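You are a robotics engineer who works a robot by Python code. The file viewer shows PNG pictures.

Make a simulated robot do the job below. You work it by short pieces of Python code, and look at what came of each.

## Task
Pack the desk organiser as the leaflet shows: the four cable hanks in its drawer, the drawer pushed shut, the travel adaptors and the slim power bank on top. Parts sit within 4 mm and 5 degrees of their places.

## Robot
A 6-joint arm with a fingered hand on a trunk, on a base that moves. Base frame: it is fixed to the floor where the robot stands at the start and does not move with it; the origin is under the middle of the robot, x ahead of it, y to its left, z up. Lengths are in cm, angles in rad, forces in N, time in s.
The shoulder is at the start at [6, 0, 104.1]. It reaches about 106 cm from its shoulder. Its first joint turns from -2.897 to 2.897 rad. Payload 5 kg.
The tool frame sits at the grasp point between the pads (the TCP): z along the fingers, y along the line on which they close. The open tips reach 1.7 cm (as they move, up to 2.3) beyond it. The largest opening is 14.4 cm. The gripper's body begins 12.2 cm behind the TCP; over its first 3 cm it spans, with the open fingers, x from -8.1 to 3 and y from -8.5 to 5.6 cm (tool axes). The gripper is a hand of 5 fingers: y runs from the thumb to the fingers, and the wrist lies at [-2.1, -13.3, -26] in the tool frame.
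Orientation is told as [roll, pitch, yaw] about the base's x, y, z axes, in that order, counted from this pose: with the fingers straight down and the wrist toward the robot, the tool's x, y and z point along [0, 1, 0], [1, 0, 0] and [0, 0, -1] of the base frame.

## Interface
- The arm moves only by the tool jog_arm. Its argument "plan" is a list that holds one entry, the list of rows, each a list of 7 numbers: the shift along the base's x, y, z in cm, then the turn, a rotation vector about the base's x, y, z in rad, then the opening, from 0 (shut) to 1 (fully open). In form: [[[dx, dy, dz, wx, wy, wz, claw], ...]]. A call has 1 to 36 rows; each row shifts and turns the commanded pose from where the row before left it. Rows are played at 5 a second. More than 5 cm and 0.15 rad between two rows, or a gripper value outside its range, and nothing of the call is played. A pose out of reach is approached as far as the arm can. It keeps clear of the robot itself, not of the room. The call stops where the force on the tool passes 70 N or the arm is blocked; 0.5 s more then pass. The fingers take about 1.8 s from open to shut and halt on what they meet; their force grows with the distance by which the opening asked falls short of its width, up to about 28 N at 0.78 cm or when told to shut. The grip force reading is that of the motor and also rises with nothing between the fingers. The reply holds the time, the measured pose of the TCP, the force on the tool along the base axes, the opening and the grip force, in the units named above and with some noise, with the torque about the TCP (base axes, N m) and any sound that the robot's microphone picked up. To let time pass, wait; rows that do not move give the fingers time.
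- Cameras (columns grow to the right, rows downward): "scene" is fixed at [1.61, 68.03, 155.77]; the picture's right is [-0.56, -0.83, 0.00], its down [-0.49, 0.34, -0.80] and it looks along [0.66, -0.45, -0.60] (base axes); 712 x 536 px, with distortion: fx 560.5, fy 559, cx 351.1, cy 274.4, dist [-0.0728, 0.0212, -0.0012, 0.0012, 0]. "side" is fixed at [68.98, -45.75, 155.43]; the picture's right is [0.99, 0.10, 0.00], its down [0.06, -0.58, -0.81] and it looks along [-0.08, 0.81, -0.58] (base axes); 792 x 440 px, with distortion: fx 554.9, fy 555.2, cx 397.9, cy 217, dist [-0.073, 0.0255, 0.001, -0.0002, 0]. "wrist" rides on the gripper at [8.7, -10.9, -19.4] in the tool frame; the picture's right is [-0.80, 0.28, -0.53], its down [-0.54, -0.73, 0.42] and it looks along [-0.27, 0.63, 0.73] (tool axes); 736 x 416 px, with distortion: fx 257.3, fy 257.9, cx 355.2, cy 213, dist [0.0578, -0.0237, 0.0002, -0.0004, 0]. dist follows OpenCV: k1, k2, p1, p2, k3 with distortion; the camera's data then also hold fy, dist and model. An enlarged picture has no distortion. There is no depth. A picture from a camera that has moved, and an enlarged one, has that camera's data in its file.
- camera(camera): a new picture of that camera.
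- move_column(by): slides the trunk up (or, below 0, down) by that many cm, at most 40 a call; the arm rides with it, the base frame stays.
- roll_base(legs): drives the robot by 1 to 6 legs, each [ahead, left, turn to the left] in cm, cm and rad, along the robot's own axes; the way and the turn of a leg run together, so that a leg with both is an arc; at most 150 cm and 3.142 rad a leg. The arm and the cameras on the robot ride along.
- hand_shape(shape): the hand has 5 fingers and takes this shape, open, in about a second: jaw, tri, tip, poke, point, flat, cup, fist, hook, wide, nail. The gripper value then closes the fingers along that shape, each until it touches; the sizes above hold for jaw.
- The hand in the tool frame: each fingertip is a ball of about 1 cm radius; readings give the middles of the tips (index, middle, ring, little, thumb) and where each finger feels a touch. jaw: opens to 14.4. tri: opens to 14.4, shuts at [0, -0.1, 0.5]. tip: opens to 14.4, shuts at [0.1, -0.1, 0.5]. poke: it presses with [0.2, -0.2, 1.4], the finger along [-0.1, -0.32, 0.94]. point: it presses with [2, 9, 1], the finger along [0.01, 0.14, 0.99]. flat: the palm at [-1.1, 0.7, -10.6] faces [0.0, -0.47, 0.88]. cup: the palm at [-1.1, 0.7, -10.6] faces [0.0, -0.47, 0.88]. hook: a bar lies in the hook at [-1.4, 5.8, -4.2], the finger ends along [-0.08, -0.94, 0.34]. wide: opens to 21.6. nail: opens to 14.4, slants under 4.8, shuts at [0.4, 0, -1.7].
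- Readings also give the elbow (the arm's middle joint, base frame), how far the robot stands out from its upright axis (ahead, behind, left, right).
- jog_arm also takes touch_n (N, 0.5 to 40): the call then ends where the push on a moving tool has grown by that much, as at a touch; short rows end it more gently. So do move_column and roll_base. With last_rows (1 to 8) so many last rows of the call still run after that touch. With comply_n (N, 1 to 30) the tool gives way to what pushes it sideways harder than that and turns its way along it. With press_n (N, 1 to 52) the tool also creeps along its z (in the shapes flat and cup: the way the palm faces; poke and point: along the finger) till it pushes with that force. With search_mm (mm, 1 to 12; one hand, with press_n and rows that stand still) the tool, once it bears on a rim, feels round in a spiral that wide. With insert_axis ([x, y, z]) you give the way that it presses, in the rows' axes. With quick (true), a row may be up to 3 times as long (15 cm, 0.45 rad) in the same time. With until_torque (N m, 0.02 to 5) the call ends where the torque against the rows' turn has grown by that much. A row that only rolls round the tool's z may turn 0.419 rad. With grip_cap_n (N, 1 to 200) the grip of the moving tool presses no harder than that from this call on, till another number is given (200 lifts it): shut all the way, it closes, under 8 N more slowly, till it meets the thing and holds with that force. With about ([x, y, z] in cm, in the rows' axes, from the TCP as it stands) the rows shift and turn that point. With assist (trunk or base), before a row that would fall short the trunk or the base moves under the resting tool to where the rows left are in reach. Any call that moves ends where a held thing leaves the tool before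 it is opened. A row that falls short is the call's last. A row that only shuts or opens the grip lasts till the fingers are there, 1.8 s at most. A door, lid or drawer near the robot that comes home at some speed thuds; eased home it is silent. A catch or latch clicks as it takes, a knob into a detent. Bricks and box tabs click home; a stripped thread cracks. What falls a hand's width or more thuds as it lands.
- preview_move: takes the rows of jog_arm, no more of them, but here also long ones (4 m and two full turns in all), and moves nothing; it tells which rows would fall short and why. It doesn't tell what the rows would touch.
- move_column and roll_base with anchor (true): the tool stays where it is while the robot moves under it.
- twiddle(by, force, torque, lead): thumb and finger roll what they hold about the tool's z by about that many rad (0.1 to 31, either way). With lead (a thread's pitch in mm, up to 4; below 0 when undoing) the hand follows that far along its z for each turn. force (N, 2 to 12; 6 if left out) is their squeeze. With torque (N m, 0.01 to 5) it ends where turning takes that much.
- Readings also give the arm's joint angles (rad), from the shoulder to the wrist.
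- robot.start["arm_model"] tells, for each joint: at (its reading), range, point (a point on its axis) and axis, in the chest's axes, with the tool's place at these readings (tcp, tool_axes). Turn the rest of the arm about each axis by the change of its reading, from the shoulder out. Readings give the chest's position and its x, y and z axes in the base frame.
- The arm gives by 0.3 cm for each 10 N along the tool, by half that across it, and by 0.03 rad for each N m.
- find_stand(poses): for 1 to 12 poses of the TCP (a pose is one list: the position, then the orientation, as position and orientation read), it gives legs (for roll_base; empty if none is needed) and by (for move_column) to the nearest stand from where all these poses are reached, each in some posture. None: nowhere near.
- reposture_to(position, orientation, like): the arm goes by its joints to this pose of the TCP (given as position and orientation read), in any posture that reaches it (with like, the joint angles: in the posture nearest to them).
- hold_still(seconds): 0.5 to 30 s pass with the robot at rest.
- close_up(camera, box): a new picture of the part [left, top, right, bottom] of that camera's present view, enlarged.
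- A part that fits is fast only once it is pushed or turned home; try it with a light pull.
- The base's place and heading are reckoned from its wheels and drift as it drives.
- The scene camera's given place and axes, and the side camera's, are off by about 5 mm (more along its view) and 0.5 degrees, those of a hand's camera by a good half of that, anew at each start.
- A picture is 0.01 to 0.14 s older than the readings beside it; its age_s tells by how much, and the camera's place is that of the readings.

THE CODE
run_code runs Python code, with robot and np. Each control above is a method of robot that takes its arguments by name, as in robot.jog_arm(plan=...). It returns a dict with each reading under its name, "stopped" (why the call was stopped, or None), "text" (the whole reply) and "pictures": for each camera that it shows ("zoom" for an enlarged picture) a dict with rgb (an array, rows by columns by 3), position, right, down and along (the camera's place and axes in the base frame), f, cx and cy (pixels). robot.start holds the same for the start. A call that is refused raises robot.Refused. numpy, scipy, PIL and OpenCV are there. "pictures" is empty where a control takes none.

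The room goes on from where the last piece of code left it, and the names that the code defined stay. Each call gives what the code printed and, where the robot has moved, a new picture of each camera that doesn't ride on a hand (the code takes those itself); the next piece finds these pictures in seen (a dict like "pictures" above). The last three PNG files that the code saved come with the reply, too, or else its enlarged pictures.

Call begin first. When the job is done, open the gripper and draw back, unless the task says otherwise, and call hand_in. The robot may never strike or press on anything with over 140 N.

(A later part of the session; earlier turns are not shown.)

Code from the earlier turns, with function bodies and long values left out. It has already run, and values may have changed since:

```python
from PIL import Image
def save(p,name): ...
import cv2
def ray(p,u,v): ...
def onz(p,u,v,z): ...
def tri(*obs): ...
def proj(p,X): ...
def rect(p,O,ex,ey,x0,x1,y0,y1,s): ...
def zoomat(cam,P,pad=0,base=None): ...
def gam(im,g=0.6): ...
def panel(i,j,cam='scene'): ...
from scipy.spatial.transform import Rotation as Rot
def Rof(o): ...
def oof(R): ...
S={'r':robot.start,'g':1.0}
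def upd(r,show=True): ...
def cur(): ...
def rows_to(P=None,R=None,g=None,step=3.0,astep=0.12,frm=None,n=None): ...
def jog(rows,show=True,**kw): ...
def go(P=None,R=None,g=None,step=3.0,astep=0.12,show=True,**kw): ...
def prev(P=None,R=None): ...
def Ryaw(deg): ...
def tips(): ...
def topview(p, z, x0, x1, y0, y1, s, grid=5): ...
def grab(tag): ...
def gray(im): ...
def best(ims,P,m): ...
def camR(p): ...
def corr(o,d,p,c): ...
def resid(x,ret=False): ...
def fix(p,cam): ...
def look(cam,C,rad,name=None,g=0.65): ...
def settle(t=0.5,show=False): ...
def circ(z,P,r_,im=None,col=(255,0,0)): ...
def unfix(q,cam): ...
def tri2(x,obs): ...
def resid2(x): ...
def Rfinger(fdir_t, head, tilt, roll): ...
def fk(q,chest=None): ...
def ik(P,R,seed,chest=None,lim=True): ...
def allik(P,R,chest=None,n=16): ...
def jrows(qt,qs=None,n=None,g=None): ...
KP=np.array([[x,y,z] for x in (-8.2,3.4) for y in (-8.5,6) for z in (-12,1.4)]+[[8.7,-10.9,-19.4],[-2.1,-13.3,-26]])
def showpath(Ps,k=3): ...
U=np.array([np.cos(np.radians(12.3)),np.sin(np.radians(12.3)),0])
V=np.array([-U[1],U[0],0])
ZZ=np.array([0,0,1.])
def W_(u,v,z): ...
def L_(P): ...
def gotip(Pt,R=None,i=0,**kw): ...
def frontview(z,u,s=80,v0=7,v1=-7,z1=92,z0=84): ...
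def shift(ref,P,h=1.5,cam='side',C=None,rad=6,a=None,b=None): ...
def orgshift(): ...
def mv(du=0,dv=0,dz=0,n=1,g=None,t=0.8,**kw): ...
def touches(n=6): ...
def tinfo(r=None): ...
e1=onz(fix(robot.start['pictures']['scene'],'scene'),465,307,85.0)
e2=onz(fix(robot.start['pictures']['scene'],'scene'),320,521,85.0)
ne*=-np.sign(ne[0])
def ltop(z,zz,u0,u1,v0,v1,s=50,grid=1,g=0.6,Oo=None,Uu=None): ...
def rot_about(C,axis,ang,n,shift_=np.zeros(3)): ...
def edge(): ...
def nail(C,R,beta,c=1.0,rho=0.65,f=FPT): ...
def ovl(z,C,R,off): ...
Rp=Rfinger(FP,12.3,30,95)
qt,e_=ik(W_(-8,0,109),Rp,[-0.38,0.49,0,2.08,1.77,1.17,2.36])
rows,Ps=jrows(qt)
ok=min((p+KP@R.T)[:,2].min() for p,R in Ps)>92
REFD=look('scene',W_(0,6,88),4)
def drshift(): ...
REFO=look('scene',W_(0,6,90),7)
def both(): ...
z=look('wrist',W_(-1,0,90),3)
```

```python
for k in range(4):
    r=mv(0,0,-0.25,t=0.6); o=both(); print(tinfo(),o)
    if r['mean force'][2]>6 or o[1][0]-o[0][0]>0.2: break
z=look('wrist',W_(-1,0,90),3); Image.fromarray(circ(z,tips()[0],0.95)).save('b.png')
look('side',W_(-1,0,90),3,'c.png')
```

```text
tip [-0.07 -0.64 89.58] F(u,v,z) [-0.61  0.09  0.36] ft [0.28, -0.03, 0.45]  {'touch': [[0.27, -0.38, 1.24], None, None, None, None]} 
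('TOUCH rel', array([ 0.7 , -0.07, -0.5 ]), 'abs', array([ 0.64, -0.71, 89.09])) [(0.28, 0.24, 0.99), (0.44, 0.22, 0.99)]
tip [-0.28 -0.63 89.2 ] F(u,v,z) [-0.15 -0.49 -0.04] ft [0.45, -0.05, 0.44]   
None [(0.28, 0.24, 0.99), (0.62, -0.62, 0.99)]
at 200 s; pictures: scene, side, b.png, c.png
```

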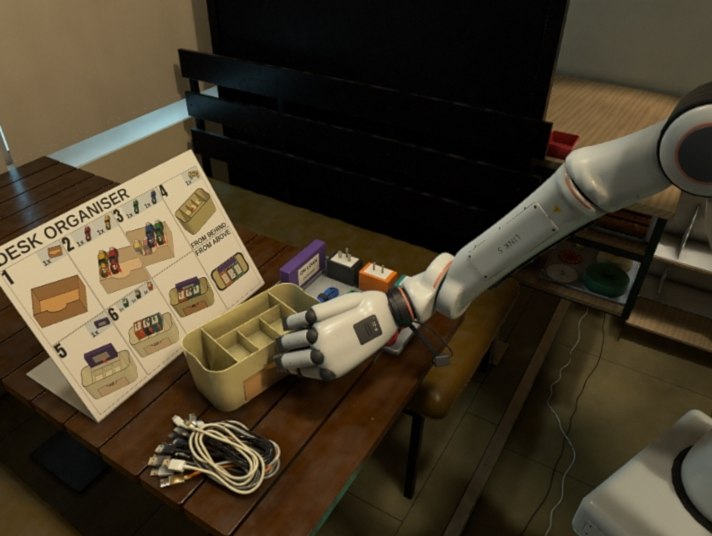

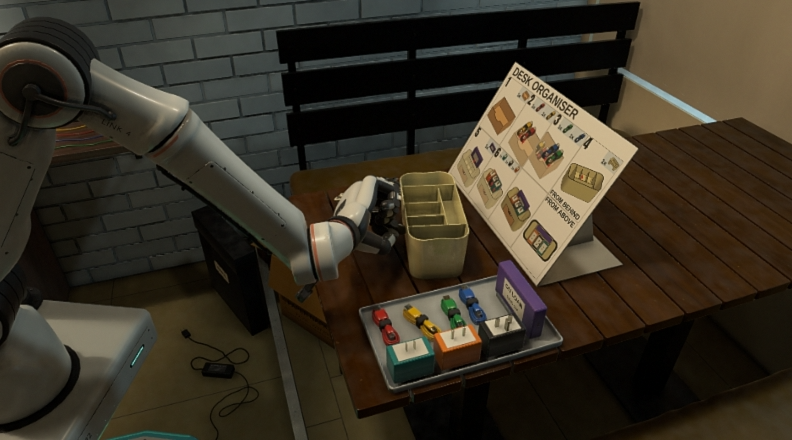

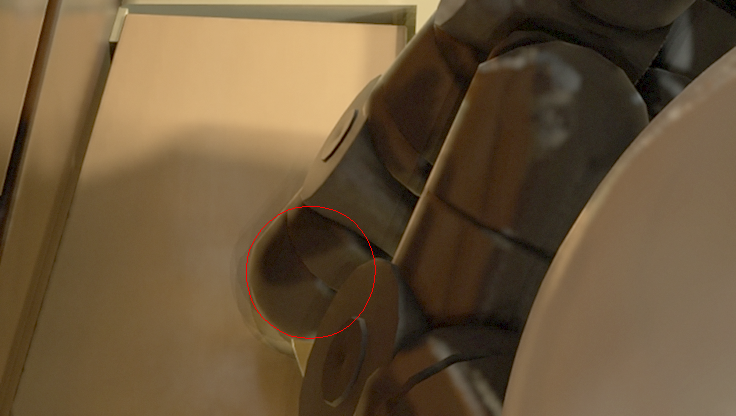

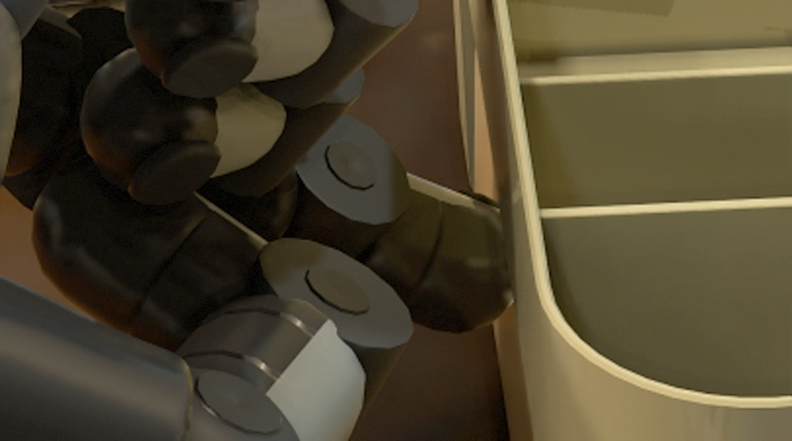

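```python
mv(-4,0,0,n=2); mv(-4,0,15,n=6)
qt,e_=ik(np.array([50,33,114.]),Ryaw(12.3),[-0.632,-0.182,0,2.075,-0.873,1.014,0.843])
rows,Ps=jrows(qt); mz=min((p+KP@R.T)[:,2].min() for p,R in Ps); print(len(rows),mz)
if mz>95:
    jog(rows); S['g']=1.0; upd(robot.hand_shape(shape='jaw')); jog([[0,0,0,0,0,0,1.0]]*3); settle()
    go(W_(5.8,0,104),Ryaw(12.3)); settle(show=True)
    z=look('wrist',W_(5.4,0,94),12); Image.fromarray(ltop(z,95.2,-2,13,-13,13,40)).save('a.png')
    zs=look('scene',[54,56,87],10,'b.png'); zd=look('side',[54,56,87],8,'c.png')
```

```text
tip [-4.14 -0.57 89.13] F(u,v,z) [-0.04  0.05 -0.11] ft [0.45, -0.05, 0.44]   
tip [ -8.24  -0.61 104.48] F(u,v,z) [-0.29 -0.17 -0.06] ft [0.45, -0.05, 0.44]   
39 99.50244517298843
pos [50.32, 32.95, 113.81] ori [-0.2  0.2 12. ] F [-0.3, 0.3, 0.5] T [0.03, -0.01, 0.03] w 0.01 gf 0.1 stop None
    ["joints allow a turn about the tool's z of: [1.571, -2.269]"]
pos [50.37, 32.91, 113.79] ori [-0.1  0.2 12. ] F [0.6, -0.4, -0.8] T [0.02, 0.0, 0.02] w 13.29 gf 0.0 stop None
pos [50.28, 33.0, 113.79] ori [-0.2  0.2 12. ] F [-0.7, 0.0, 0.0] T [0.03, 0.02, 0.0] w 13.69 gf 0.1 stop None
    ['mean force: [0.06, -0.1, -0.05]', "joints allow a turn about the tool's z of: [1.571, -2.269]"]
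pos [65.92, 42.95, 104.0] ori [ 0.1 -0.3 12.6] F [-0.4, -0.2, 0.8] T [0.02, -0.02, 0.01] w 13.7 gf 0.1 stop None
    ["joints allow a turn about the tool's z of: [1.047, -1.571]"]
pos [65.93, 42.96, 103.98] ori [ 0.1 -0.3 12.6] F [-0.3, -0.6, -0.1] T [-0.01, 0.02, 0.03] w 13.7 gf 0.1 stop None
    ['mean force: [0.32, 0.37, -0.4]']
at 223 s; pictures: scene, side, a.png, b.png, c.png
```

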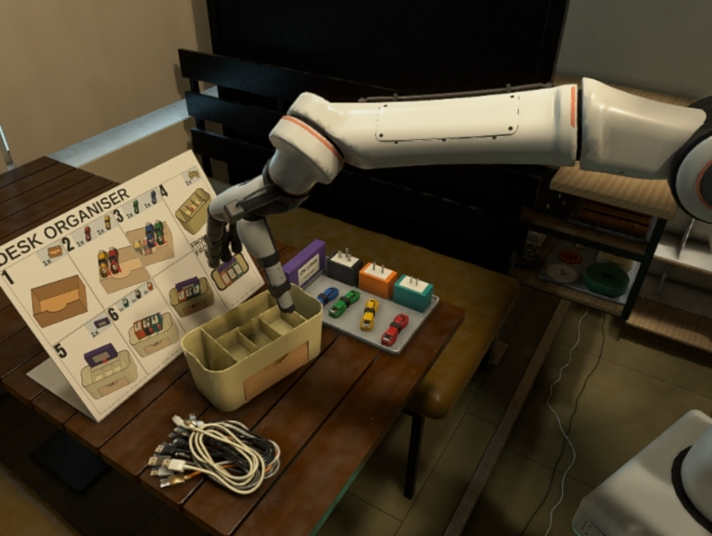

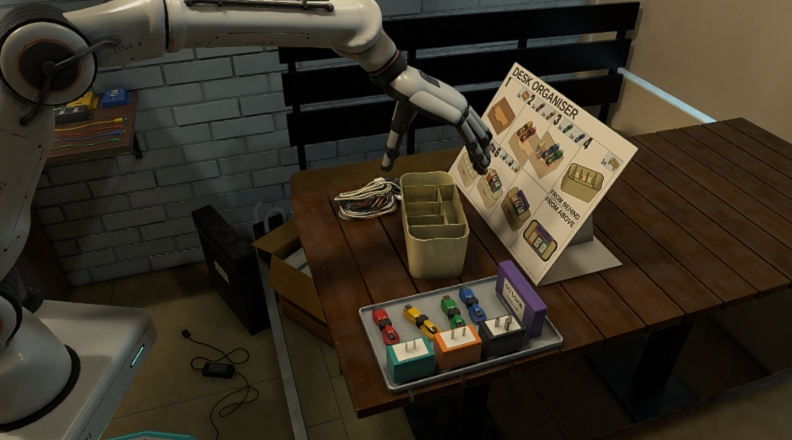

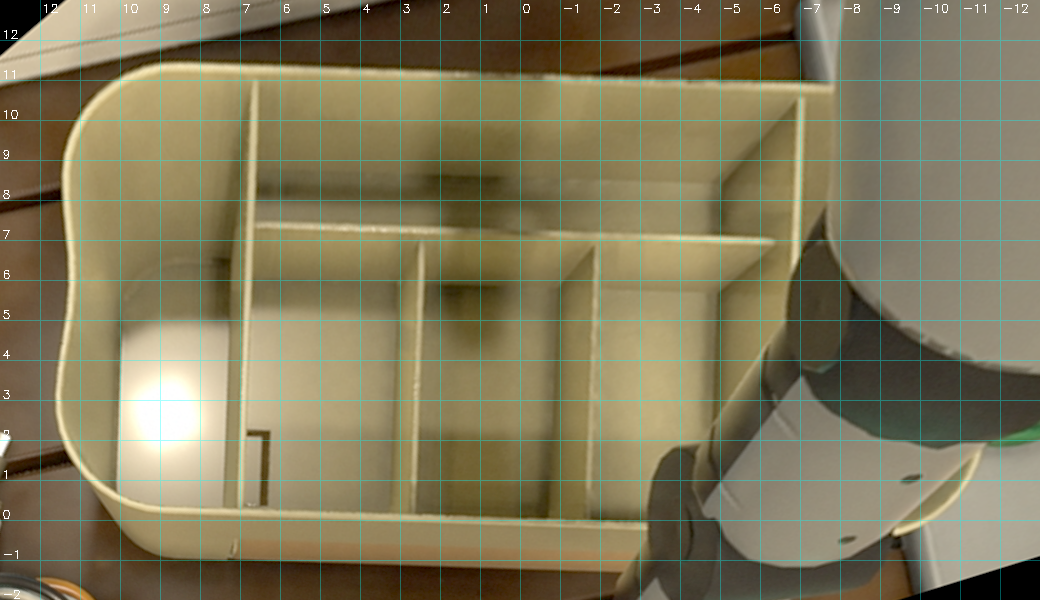

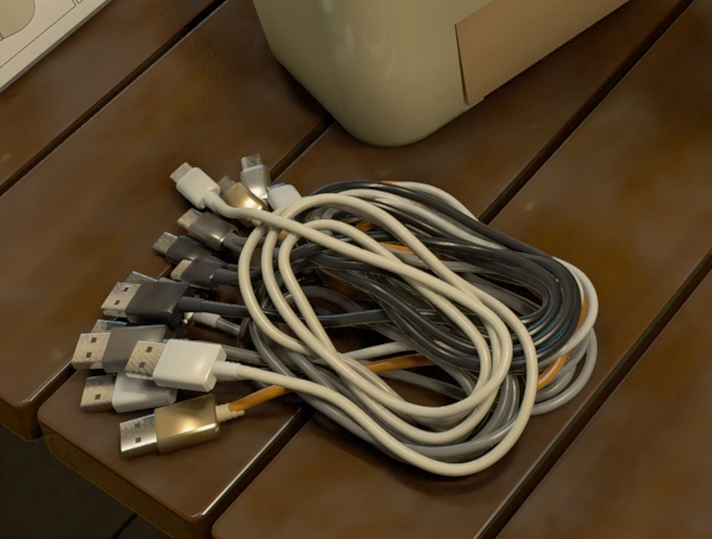

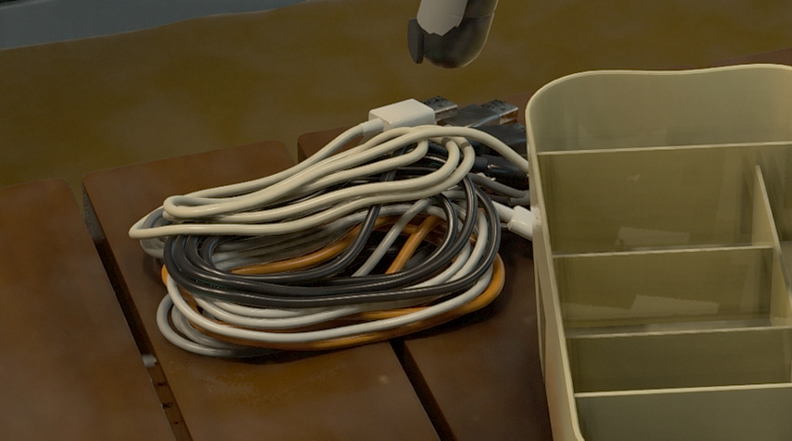

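```python
for a,b in (((185,352),(402,112)),((300,205),(470,150)),((465,468),(135,233)),((385,182),(500,268))):
    X,e_=tri((zs,*a),(zd,*b)); print(L_(X),e_)
print([L_(onz(zd,u,v,zz)).tolist() for u,v in ((220,352),(300,348),(400,332),(490,300)) for zz in (85.3,87)])
go(W_(5.55,0.2,97),Ryaw(10.6),step=2); settle()
go(W_(5.55,0.2,93.4),Ryaw(10.6),step=1.2,touch_n=3); settle(show=True)
r=jog([[0,0,0,0,0,0,0.85]]*2,show=False); r=jog([[0,0,0,0,0,0,0.6]]*4,grip_cap_n=16,show=False); r=settle(show=True)
P_hold,R_hold=cur()
U1=np.array([np.cos(np.radians(10.5)),np.sin(np.radians(10.5)),0])
EDGE_t=R_hold.T@(W_(0.5,0.1,85.0)-P_hold)
mv(0,0,1.0,n=3); go(W_(9,0,98.5),Ryaw(12.3),step=1.5); settle(show=True); print(L_(edge()))
```

```text
[-2.64 21.89 87.61] [0.11, 0.11]
[-0.92 15.92 89.28] [0.3, 0.3]
[-12.88  17.23  86.02] [0.34, 0.34]
[-0.26 12.02 86.6 ] [0.34, 0.34]
[[-10.31, 10.04, 85.3], [-10.33, 7.7, 87.0], [-7.44, 9.97, 85.3], [-7.53, 7.64, 87.0], [-3.79, 10.57, 85.3], [-3.96, 8.23, 87.0], [-0.33, 12.22, 85.3], [-0.59, 9.83, 87.0]]
pos [66.29, 43.46, 97.04] ori [-0.3  0.2 10.6] F [0.7, -0.2, -0.1] T [-0.01, 0.04, 0.01] w 13.7 gf 0.1 stop None
    ["joints allow a turn about the tool's z of: [1.047, -1.745]"]
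pos [66.06, 43.48, 93.77] ori [ 0.2 -0.1 10.7] F [1.0, 0.0, -0.5] T [0.01, 0.01, -0.04] w 13.7 gf 0.1 stop None
    ["joints allow a turn about the tool's z of: [1.222, -1.745]"]
pos [66.07, 43.43, 93.77] ori [ 0.2 -0.1 10.6] F [-0.2, 0.2, -0.3] T [0.0, 0.0, 0.05] w 13.7 gf 0.0 stop None
    ['mean force: [0.3, 0.4, 0.12]']
pos [66.07, 43.43, 93.76] ori [ 0.1  0.  10.7] F [0.8, -0.2, 0.6] T [-0.06, 0.07, 0.0] w 10.38 gf 16.6 stop None
    ['mean force: [0.53, 0.08, 0.0]', 'touch: [[0.81, 5.46, 0.49], [-1.65, 5.42, 0.54], [-3.91, 5.41, 0.07], [-6.15, 5.45, -1.39], [0.02, -5.52, 0.4]]']
tip [11.91  0.85 94.14] F(u,v,z) [ 0.01 -0.02 -1.63] ft [0.73, 6.22, 0.46]  {'touch': [[0.84, 5.47, 0.48], [-1.52, 5.41, 0.55], [-3.87, 5.38, 0.01], [-6.1, 5.44, -1.33], [0.05, -5.53, 0.38]]} 
pos [69.5, 43.82, 98.42] ori [ 0.1  0.3 12.2] F [0.1, 0.0, -2.3] T [0.0, 0.02, -0.01] w 10.39 gf 16.5 stop None
    ['touch: [[0.82, 5.46, 0.49], [-1.59, 5.44, 0.53], [-3.88, 5.36, 0.1], [-6.11, 5.48, -1.3], [-0.01, -5.52, 0.42]]', "joints allow a turn about the tool's z of: [0.873, -1.396]"]
pos [69.51, 43.83, 98.47] ori [ 0.2  0.2 12.2] F [-0.5, -0.4, -1.7] T [0.0, 0.06, -0.02] w 10.39 gf 16.5 stop None
    ['mean force: [-0.15, 0.21, -1.76]', 'touch: [[0.84, 5.47, 0.47], [-1.62, 5.44, 0.5], [-3.85, 5.45, 0.01], [-6.0, 5.48, -1.36], [-0.05, -5.5, 0.41]]']
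[ 3.92 -0.36 89.73]
at 237 s; pictures: scene, side
```

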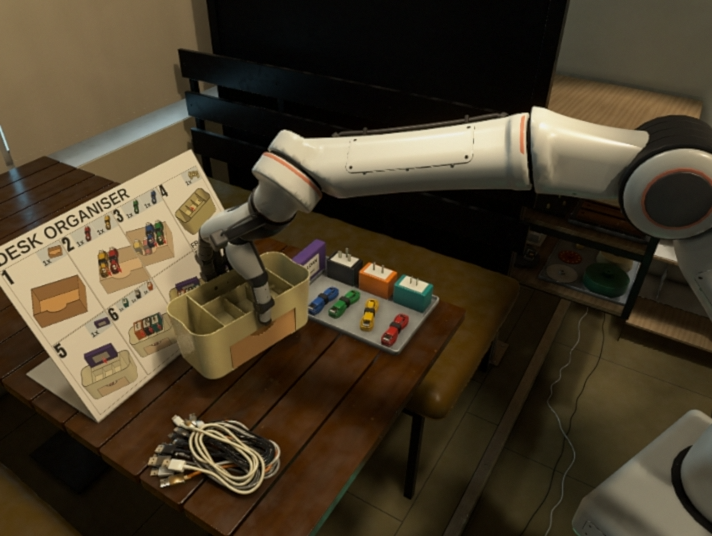

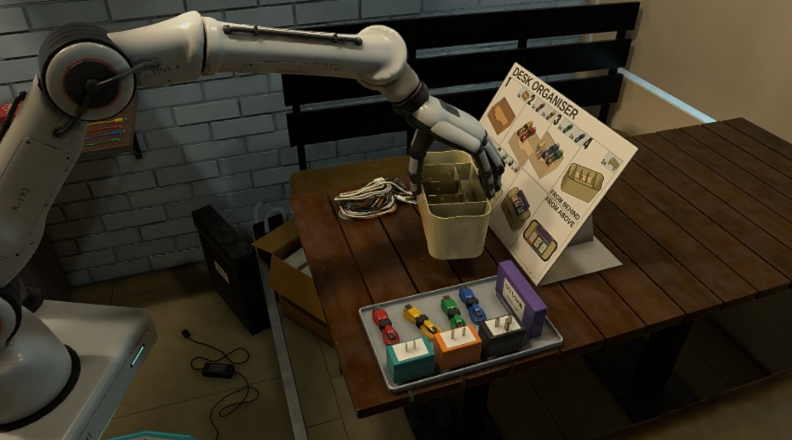

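```python
mv(0,-1.3,0,n=2)
jog(rot_about(edge(),V,-np.radians(8),4),show=False); settle()
def drawer_view(name=None):
    p,R=cur(); z=look('wrist',edge()+R@np.array([4.5,0,-3.0]),5,name,0.55); return z
drawer_view('a.png')
def shake(L,rot=0.0,pre=1):
    g=S['g']; d_=U*L; w=-V*rot
    rows=[[*map(float,-d_),*map(float,-w*0),g]]*pre+[[*map(float,d_),*map(float,w),g]]*pre
    if rot: rows+=[[0,0,0,*map(float,-w*pre/2),g]]*2
    r=jog(rows+[[0,0,0,0,0,0,g]],quick=True); settle(show=False); print(L_(edge()),r['clock'])
print(S['r']['clock']); shake(8); drawer_view('b.png')
```

```text
tip [15.29 -0.56 98.01] F(u,v,z) [ 0.25 -0.15 -2.08] ft [0.73, 6.22, 0.46]  {'touch': [[0.81, 5.35, 0.41], [-1.62, 5.37, 0.54], [-3.83, 5.58, 0.04], [-6.09, 5.48, -1.28], [0.06, -5.52, 0.45]]} 
239.9
pos [68.51, 41.92, 99.19] ori [ 0.1 -7.8 12.1] F [0.5, 0.8, -1.5] T [0.01, 0.0, 0.0] w 10.36 gf 15.9 stop None
    ['touch: [[0.79, 5.4, 0.54], [-1.61, 5.4, 0.48], [-3.8, 5.37, 0.02], [-6.13, 5.54, -1.36], [0.04, -5.53, 0.42]]', "joints allow a turn about the tool's z of: [1.396, -0.175]"]
[ 3.82 -2.04 89.83] 241.1
at 242 s; pictures: scene, side, a.png, b.png
```

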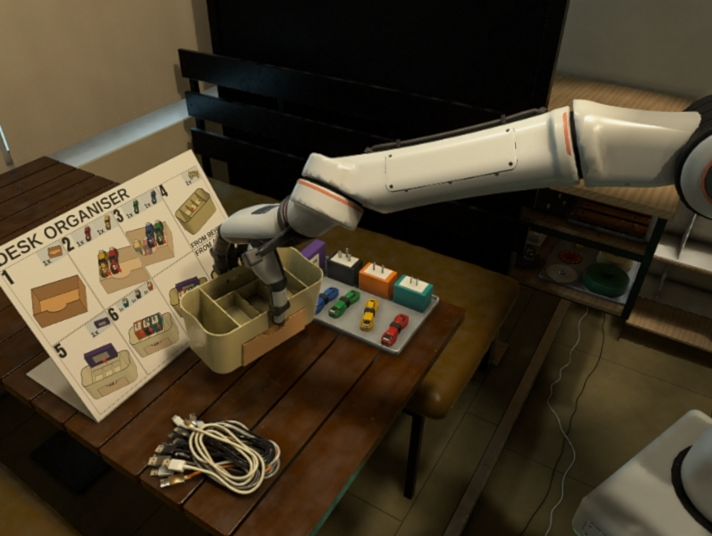

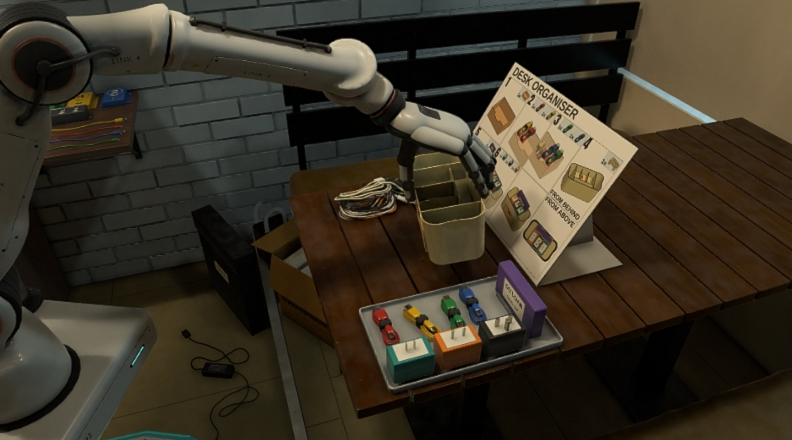

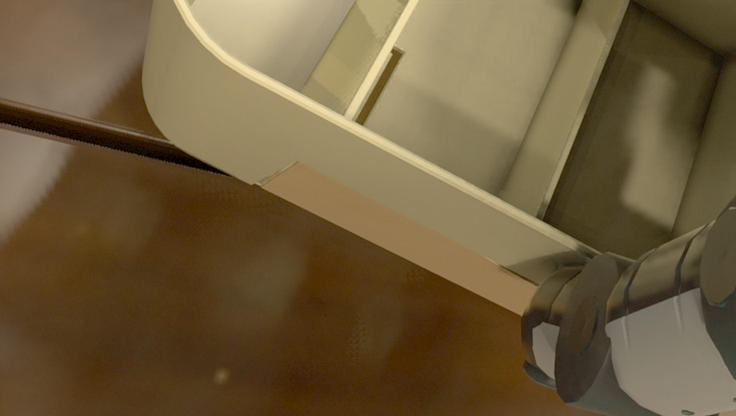

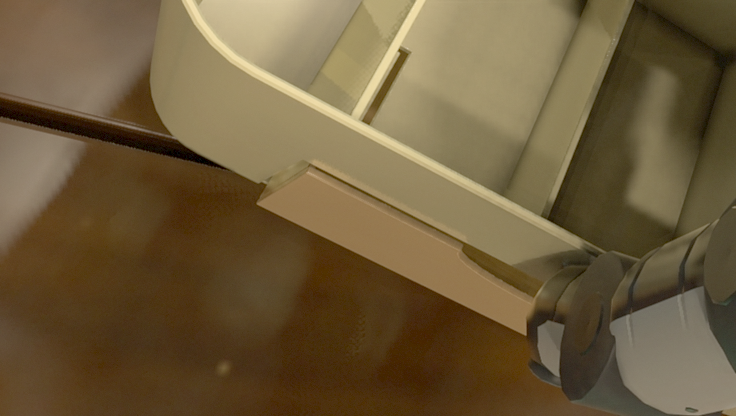

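```python
def tilt_now():
    p,R=cur(); return -np.degrees(Rot.from_matrix(R@(Rot.from_rotvec(ZZ*np.radians(1.6)).as_matrix()@R_hold).T).as_rotvec()@V)
def reseat(t_end=8):
    C=edge()+7*U; t0=tilt_now()
    rows=rot_about(C,V,np.radians(t0+22),6); back=[[-x for x in r_[:6]]+[r_[6]] for r_ in rows[::-1]]
    jog(rows+[[0,0,0,0,0,0,S['g']]]*3+back,show=False); settle()
    d_=t_end-tilt_now()
    if abs(d_)>1: jog(rot_about(edge(),V,-np.radians(d_),4),show=False); settle()
mv(-2,0,0,n=2); reseat(); mv(2,0,0,n=2); drawer_view('a.png'); print(tilt_now())
shake(14); drawer_view('b.png')
```

```text
tip [11.89 -0.77 99.55] F(u,v,z) [ 0.08 -0.2  -1.65] ft [0.73, 6.22, 0.46]  {'touch': [[0.82, 5.39, 0.55], [-1.6, 5.41, 0.52], [-3.86, 5.39, 0.02], None, [0.02, -5.51, 0.39]]} 
tip [ 14.64  -0.5  102.53] F(u,v,z) [-0.06 -0.16 -1.61] ft [0.76, 6.23, 0.64]  {'touch': [[0.79, 5.48, 0.56], [-1.49, 5.38, 0.53], [-3.8, 5.47, 0.0], [-6.0, 5.43, -1.21], [-0.02, -5.58, 0.42]]} 
7.849521992758336
pos [69.24, 42.68, 102.17] ori [ 0.1 -7.8 12.3] F [-0.3, 0.5, -1.8] T [0.0, 0.02, 0.03] w 10.39 gf 16.5 stop None
    ['touch: [[0.82, 5.44, 0.43], [-1.49, 5.36, 0.52], [-3.88, 5.49, 0.0], [-6.03, 5.51, -1.3], [-0.09, -5.47, 0.4]]', "joints allow a turn about the tool's z of: [1.222, -1.571]"]
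[ 4.72 -1.43 92.78] 251.0
at 252 s; pictures: scene, side, a.png, b.png
```

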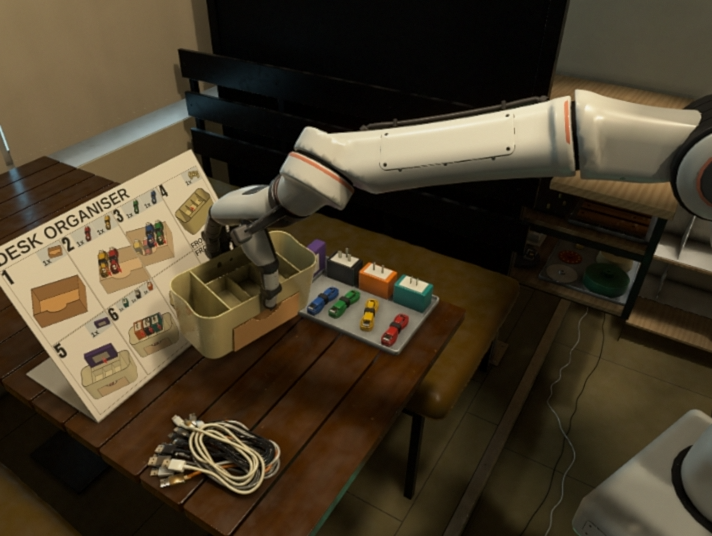

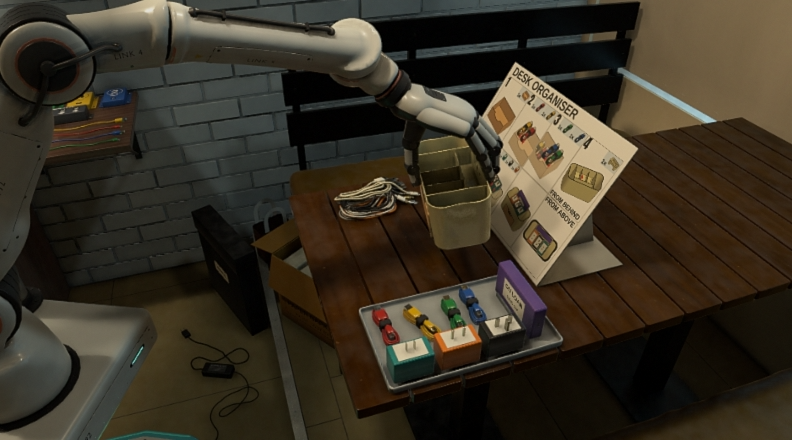

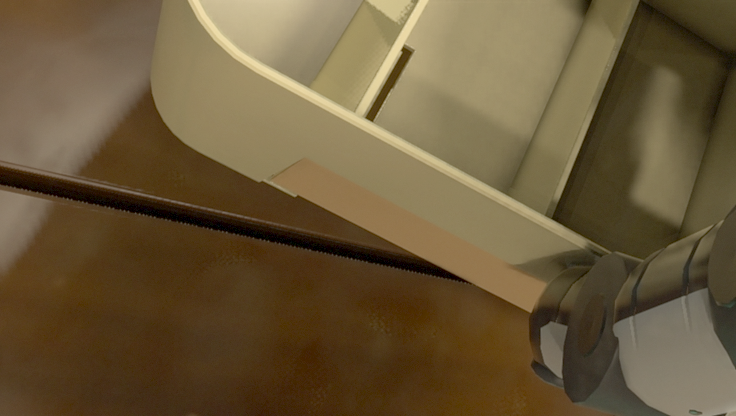

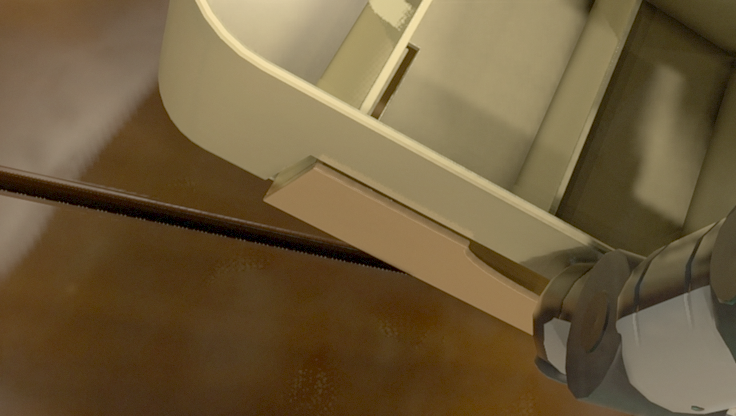

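```python
def setpose(u,v,z,tilt,step=1.5,**kw):
    Rt=Rot.from_rotvec(-V*np.radians(tilt)).as_matrix()@Rot.from_rotvec(ZZ*np.radians(1.6)).as_matrix()@R_hold
    r=go(W_(u,v,z)-Rt@EDGE_t,Rt,step=step,astep=0.06,show=False,**kw); 
    if r['stopped'] or 'short' in r['text']: print(r['text'])
    settle(); return r
def patch():
    p,R=cur(); z=look('wrist',edge()+R@np.array([4.5,0,-3.0]),5)
    return gam(rect(z,edge()+R@np.array([8,2,0.]),R@np.array([-1.,0,0]),R@np.array([0,-1.,0]),0,5,0,5,40),0.55)
ims=[]
setpose(1,-1,91,-18); ims.append(patch())
for t_ in (8,11,14,17,20):
    setpose(1,-1,88,t_); settle(0.5); im=patch().copy(); cv2.putText(im,'%.1f'%tilt_now(),(5,20),0,0.6,(255,255,255),1); ims.append(im)
Image.fromarray(np.hstack(ims)).save('a.png')
setpose(2.0,0,86,0)
for k in range(12):
    r=mv(0,0,-0.15 if k>3 else -0.25)
    if r['mean force'][2]>7: break
for k in range(4):
    r=jog([[*map(float,-0.15*U),0,0,0,S['g']]]*3,show=False); F1=np.array(r['ft_force']); r=settle(0.6); F=np.array(r['mean force']); print(round(F1@U,2),F1[2],'|',round(F@U,2),F[2],'mu',round(F@U/(F[2]+1.85),2),L_(edge()))
mv(0,0,1.5,n=3)
```

```text
tip [13.21  1.15 93.76] F(u,v,z) [ 0.24 -0.24 -1.91] ft [0.84, 6.17, 0.61]  {'touch': [[0.77, 5.48, 0.55], [-1.44, 5.5, 0.52], [-3.82, 5.45, -0.06], [-6.0, 5.52, -1.03], [0.13, -5.35, 0.39]]} 
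tip [13.2   1.14 93.66] F(u,v,z) [ 0.4   0.05 -1.92] ft [0.84, 6.17, 0.61]  {'touch': [[0.87, 5.54, 0.58], [-1.56, 5.53, 0.49], [-3.83, 5.5, 0.01], [-6.01, 5.54, -1.15], [-0.02, -5.38, 0.4]]} 
tip [13.12  1.16 93.36] F(u,v,z) [-0.14  0.02 -1.47] ft [0.84, 6.17, 0.61]  {'touch': [[0.9, 5.46, 0.61], [-1.52, 5.53, 0.48], [-3.81, 5.48, -0.05], [-5.99, 5.54, -1.09], [0.0, -5.39, 0.35]]} 
tip [13.41  1.14 93.21] F(u,v,z) [ 0.03  0.28 -0.18] ft [0.84, 6.17, 0.61]  {'touch': [[0.88, 5.45, 0.63], [-1.56, 5.58, 0.54], [-3.79, 5.48, -0.05], [-6.02, 5.53, -1.14], [-0.02, -5.39, 0.4]]} 
tip [13.31  1.19 93.07] F(u,v,z) [0.05 0.33 1.6 ] ft [0.84, 6.17, 0.61]  {'touch': [[0.86, 5.54, 0.56], [-1.48, 5.56, 0.48], [-3.81, 5.47, -0.06], [-5.92, 5.42, -1.38], [0.01, -5.38, 0.38]]} 
tip [13.34  1.2  93.05] F(u,v,z) [-1.59 -0.12  4.41] ft [0.84, 6.17, 0.61]  {'touch': [[0.87, 5.5, 0.55], [-1.51, 5.54, 0.42], [-3.78, 5.52, 0.0], [-6.09, 5.49, -1.25], [0.01, -5.39, 0.37]]} 
tip [13.33  1.2  93.03] F(u,v,z) [0.37 0.45 5.68] ft [0.84, 6.17, 0.61]  {'touch': [[0.91, 5.55, 0.66], [-1.56, 5.47, 0.57], [-3.71, 5.54, 0.01], [-6.09, 5.51, -1.3], [0.0, -5.39, 0.4]]} 
tip [13.34  1.22 93.02] F(u,v,z) [-0.77 -0.93  7.43] ft [0.84, 6.17, 0.61]  {'touch': [[0.84, 5.53, 0.62], [-1.49, 5.53, 0.43], [-3.84, 5.47, -0.03], [-6.12, 5.51, -1.31], [0.02, -5.4, 0.4]]} 
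3.02 6.6 | 2.52 6.6 mu 0.3 [ 1.73 -0.15 84.74]
2.95 9.5 | 2.16 8.95 mu 0.2 [ 1.21 -0.08 84.79]
2.3 6.9 | 2.67 6.52 mu 0.32 [ 0.78 -0.19 84.76]
1.33 6.0 | 1.77 5.75 mu 0.23 [ 0.43 -0.27 84.85]
tip [11.48  1.25 94.02] F(u,v,z) [ 0.17  0.11 -1.82] ft [0.84, 6.17, 0.61]  {'touch': [[0.75, 5.53, 0.48], [-1.59, 5.37, 0.51], [-3.82, 5.34, -0.01], [-6.1, 5.42, -1.29], [-0.01, -5.38, 0.42]]}
at 285 s; pictures: scene, side, a.png
```

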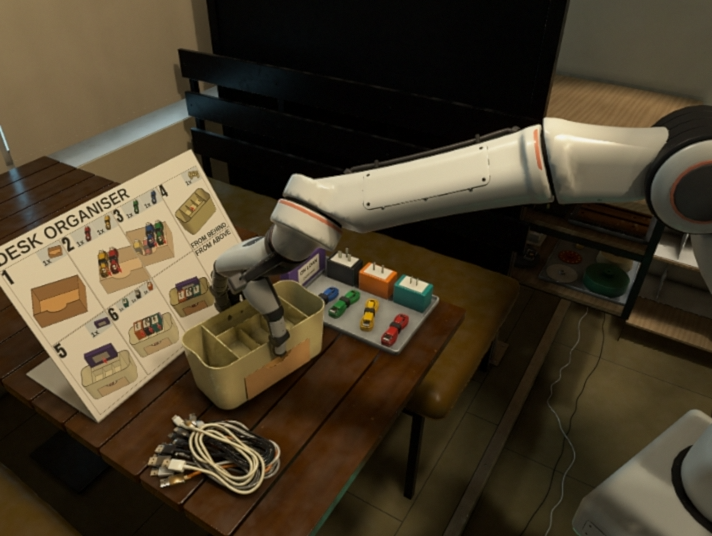

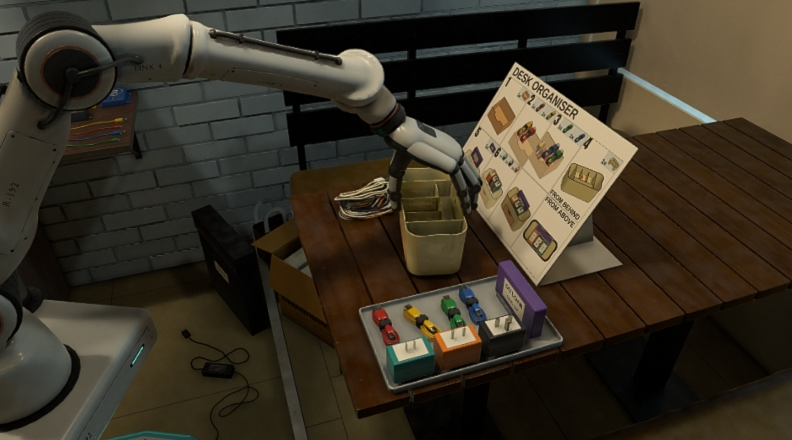

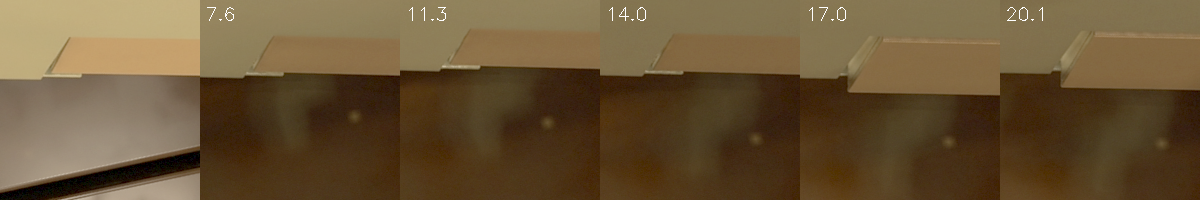

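```python
setpose(0.5,0,85.3,0)
for k in range(5):
    r=mv(0,0,-0.15)
    if r['mean force'][2]>-0.6: break
jog([[0,0,0,0,0,0,0.85]]*2,show=False); r=jog([[0,0,0,0,0,0,0.6]]*4,grip_cap_n=4,show=False); settle(show=True)
for k in range(6):
    r=jog([[0,0,-0.1,0,0,0,S['g']]]*2,show=False); f1=r['ft_force'][2]; r=settle(0.6); print(r['position'][2],f1,r['mean force'][2],r['grip_force'])
    if r['mean force'][2]>12: break
jog([[0,0,0,0,0,0,1.0]]*3,show=False); go(cur()[0]+[0,0,10],step=2); settle()
EN=-ne/np.linalg.norm(ne); ET=np.array([-EN[1],EN[0],0]); print(EN,ET,np.degrees(np.arctan2(EN[1],EN[0])),e1@EN,e2@EN)
def Rpu(down=0):
    z_=EN*np.cos(np.radians(down))-ZZ*np.sin(np.radians(down)); x_=-ET; y_=np.cross(z_,x_); return np.stack([x_,y_,z_],1)
print(Rpu().round(2))
ch=np.array(S['r']['chest position'])
for t_ in (11,17):
  P=EN*(e1@EN-1.5)+ET*t_+ZZ*90
  for dz in (10,0,-15,-30):
    for q in allik(P,Rpu(0),ch+[0,0,dz],8):
        q2,e_=ik(P-5*EN,Rpu(0),q,ch+[0,0,dz]); print(t_,dz,q.round(2),'|',q2.round(2),round(e_,2))
```

```text
tip [11.66  1.25 93.19] F(u,v,z) [-0.05  0.05 -1.51] ft [0.84, 6.17, 0.61]  {'touch': [[0.83, 5.55, 0.52], [-1.58, 5.41, 0.51], [-3.76, 5.32, -0.05], [-6.06, 5.41, -1.33], [0.01, -5.39, 0.42]]} 
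tip [11.62  1.15 93.16] F(u,v,z) [-0.42  0.11 -0.45] ft [0.84, 6.17, 0.61]  {'touch': [[0.8, 5.54, 0.46], [-1.52, 5.45, 0.43], [-3.75, 5.45, 0.04], [-6.0, 5.54, -1.38], [0.0, -5.35, 0.34]]} 
pos [65.98, 43.39, 93.74] ori [-0.1 -0.1 12.2] F [0.6, 0.5, -0.3] T [0.0, -0.04, -0.06] w 10.31 gf 3.7 stop None
    ['mean force: [-0.02, 0.25, -0.17]', 'touch: [[0.91, 5.4, 0.43], [-1.72, 5.29, 0.52], [-3.9, 5.27, -0.08], [-5.93, 5.26, -1.28], [0.0, -5.67, 0.36]]']
93.72 1.3 2.56 4.1
93.7 4.0 3.91 4.2
93.67 6.2 6.65 3.8
93.62 8.1 8.26 4.1
93.14 9.8 8.22 4.0
92.92 7.2 7.79 3.8
pos [65.89, 43.85, 102.62] ori [ 0.2 -0.3 12.1] F [-0.3, 0.3, -0.3] T [-0.03, 0.01, 0.0] w 13.8 gf 0.1 stop None
    ["joints allow a turn about the tool's z of: [1.047, -1.571]"]
[ 0.90296052  0.42972352 -0.        ] [-0.42972352  0.90296052  0.        ] 25.450015521609906 53.87965791834343 53.87965791834343
[[ 0.43 -0.    0.9 ]
 [-0.9   0.    0.43]
 [-0.   -1.   -0.  ]]
11 -30 [-1.08 -0.55  0.    2.29 -1.01  0.87 -2.32] | [-1.22 -0.67  0.    2.36 -1.09  1.03 -2.29] 0.0
17 10 [-1.24  0.5   0.    2.5  -2.51  0.97 -0.39] | [-1.39  0.49  0.    2.57 -2.4   1.03 -0.38] 0.68
17 0 [-1.24  0.14  0.    2.56 -2.18  0.78 -0.72] | [-1.4   0.13  0.    2.57 -1.96  0.87 -0.83] 2.24
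17 0 [-1.25  0.14  0.    2.56  1.37 -0.78  2.83] | [-1.4   0.13  0.    2.57  1.64 -0.87  2.77] 2.24
17 -15 [-1.24 -0.26  0.    2.47 -1.49  0.74 -1.54] | [-1.38 -0.37  0.    2.55 -1.47  0.87 -1.56] 0.0
17 -15 [-1.24 -0.26  0.    2.47  2.03 -0.74  1.99] | [-1.38 -0.37  0.    2.55  2.13 -0.87  2.04] 0.0
17 -30 [-1.24 -0.42  0.    2.21 -1.14  0.98 -2.16] | [-1.38 -0.53  0.    2.28 -1.21  1.12 -2.13] 0.0
at 308 s; pictures: scene, side
```

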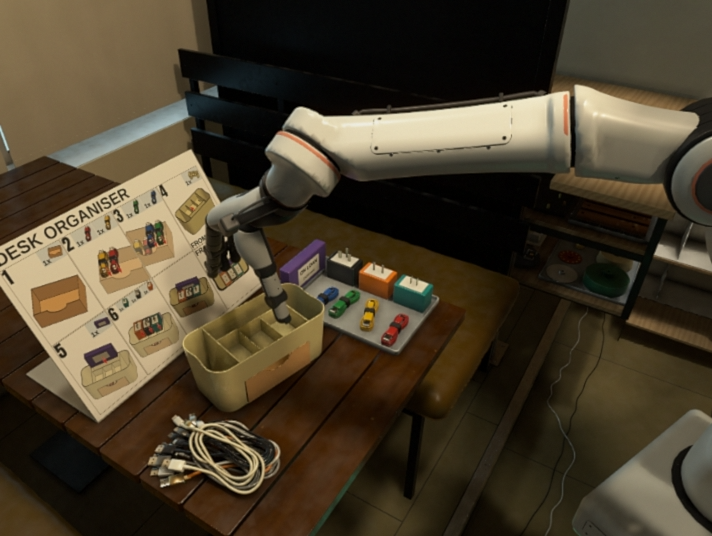

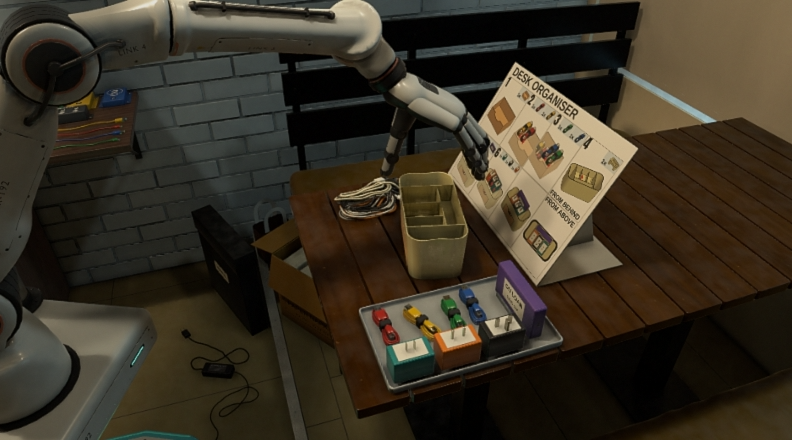

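```python
O0=np.zeros(3)
def E_(n,t,z): return EN*n+ET*t+ZZ*z
def LE(P): P=np.array(P); return np.stack([P@EN,P@ET,P[...,2]],-1).round(2)
go(E_(57,5,106),Ryaw(25.4)); settle()
ims=[]
for cam in ('scene','side','wrist'):
    z=look(cam,E_(56,14,85),14); ims.append(ltop(z,85.0,48,68,-2,30,30,2,0.55,O0,EN))
    Image.fromarray(ims[-1]).save(cam+'.png')
```

```text
pos [49.5, 28.84, 106.01] ori [ 0.2 -0.1 25.6] F [-0.4, 0.3, 0.6] T [0.0, 0.02, 0.0] w 13.8 gf 0.2 stop None
    ["joints allow a turn about the tool's z of: [2.443, -2.094]"]
at 311 s; pictures: scene, side, scene.png, side.png, wrist.png
```

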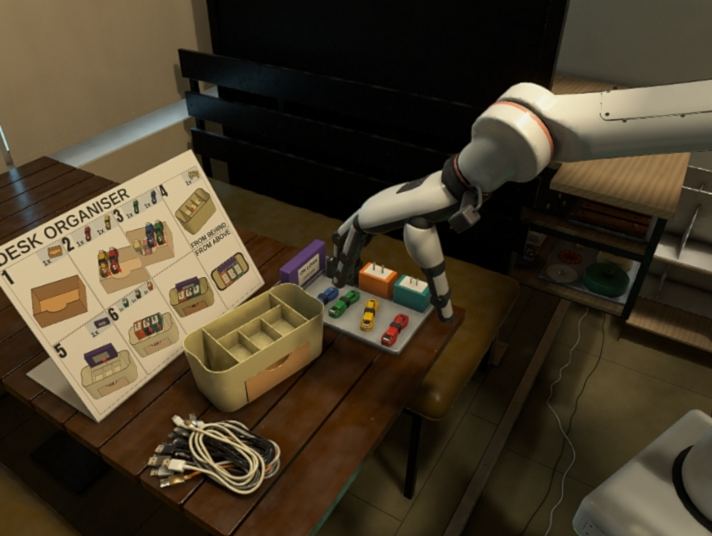

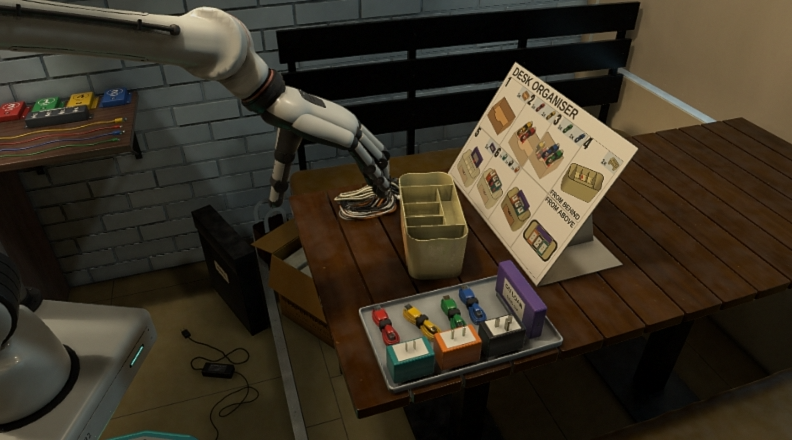

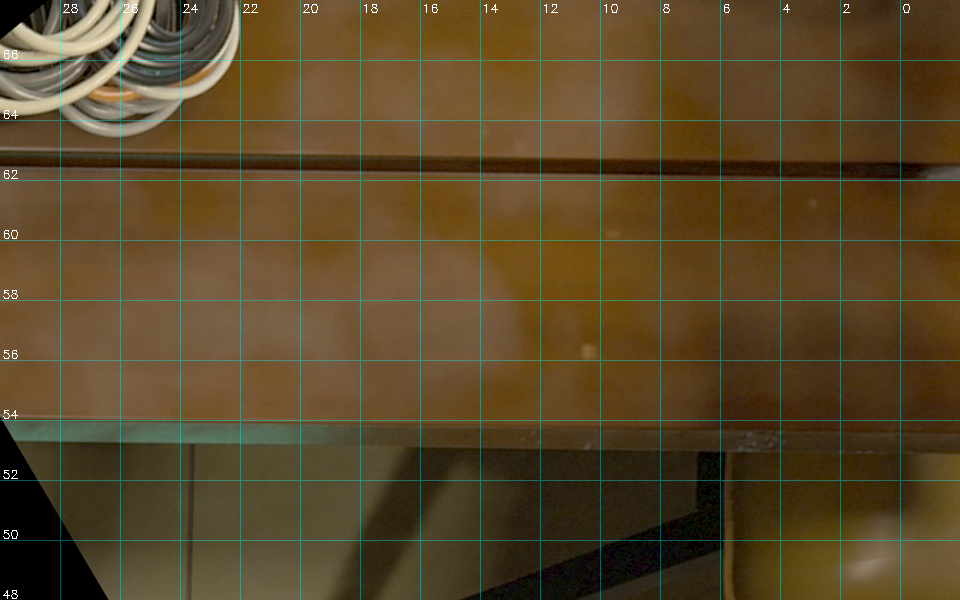

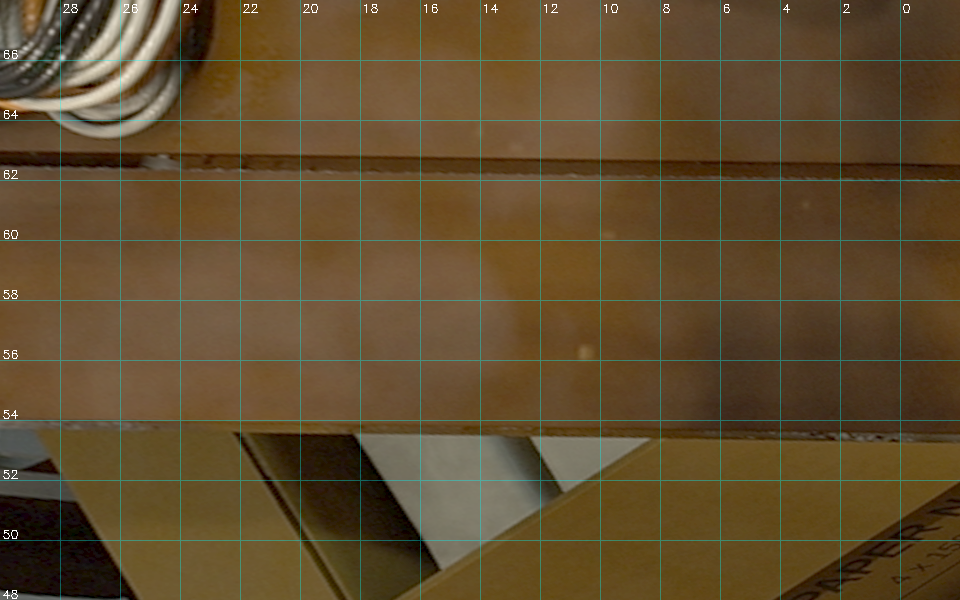

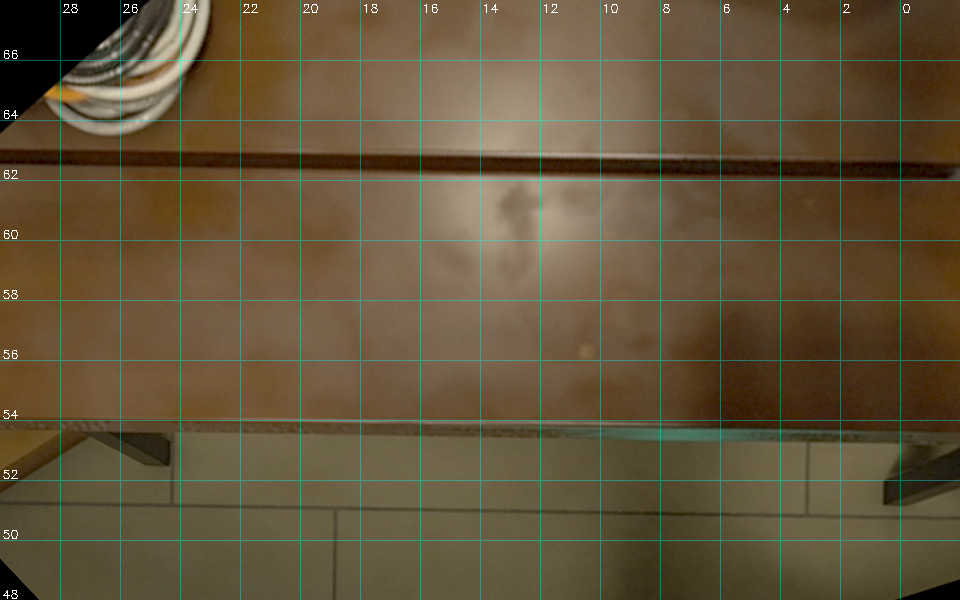

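```python
Pe=E_(53.65,15,0)
EN=np.array([np.cos(np.radians(24.6)),np.sin(np.radians(24.6)),0]); ET=np.array([-EN[1],EN[0],0])
def E_(n,t,z): return Pe+EN*n+ET*t+ZZ*z
def LE(P): P=np.array(P); return np.stack([(P-Pe)@EN,(P-Pe)@ET,P[...,2]],-1).round(2)
poses=[[*map(float,E_(n,0,90)),*map(float,oof(Rpu(d_)))] for n,d_ in ((-2.8,-7),(-9,-7),(-3,8))]
print(np.round(poses,2))
print(robot.find_stand(poses=poses)['text'])
for dz in (-20,-30,-40):
    q=np.array([-1.24,-0.42,0,2.21,-1.14,0.98,-2.16])
    for n,d_ in ((-2.8,-7),(-9,-7),(-3,8)):
        q,e_=ik(E_(n,0,90),Rpu(d_),q,ch+[0,0,dz]); print(dz,q.round(2),round(e_,2),fk(q,ch+[0,0,dz])[2][[3,5]].round(0).tolist())
```

```text
[[39.45 35.43 90.    3.14  1.45  0.43]
 [33.81 32.85 90.    3.14  1.45  0.43]
 [39.27 35.35 90.    0.    1.43 -2.71]]
legs: [[0.0, -7.5, 0.0]]
by: 0.0
-20 [-1.28 -0.4   0.    2.52 -1.6   0.85 -1.52] 0.0 [[3.0, -9.0, 118.0], [14.0, 26.0, 100.0]]
-20 [-1.49 -0.5   0.    2.57 -1.53  1.09 -1.62] 1.14 [[5.0, -13.0, 117.0], [8.0, 25.0, 101.0]]
-20 [-1.2  -0.41  0.    2.36 -1.03  0.87 -2.12] 0.0 [[2.0, -10.0, 118.0], [17.0, 27.0, 107.0]]
-30 [-1.28 -0.51  0.    2.34 -1.35  0.96 -1.95] 0.0 [[2.0, -13.0, 107.0], [14.0, 26.0, 100.0]]
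-30 [-1.49 -0.63  0.    2.42 -1.42  1.2  -1.96] 0.0 [[4.0, -17.0, 105.0], [8.0, 23.0, 100.0]]
-30 [-1.2  -0.46  0.    2.14 -0.95  1.1  -2.42] 0.0 [[2.0, -11.0, 108.0], [17.0, 27.0, 107.0]]
-40 [-1.28 -0.52  0.    2.11 -1.23  1.12 -2.27] 0.0 [[2.0, -13.0, 97.0], [14.0, 26.0, 100.0]]
-40 [-1.49 -0.63  0.    2.18 -1.36  1.35 -2.25] 0.0 [[4.0, -17.0, 95.0], [8.0, 23.0, 100.0]]
-40 [-1.2  -0.43  0.    1.88 -0.95  1.34 -2.66] 0.0 [[2.0, -10.0, 98.0], [17.0, 27.0, 107.0]]
at 311 s; pictures: scene, side
```

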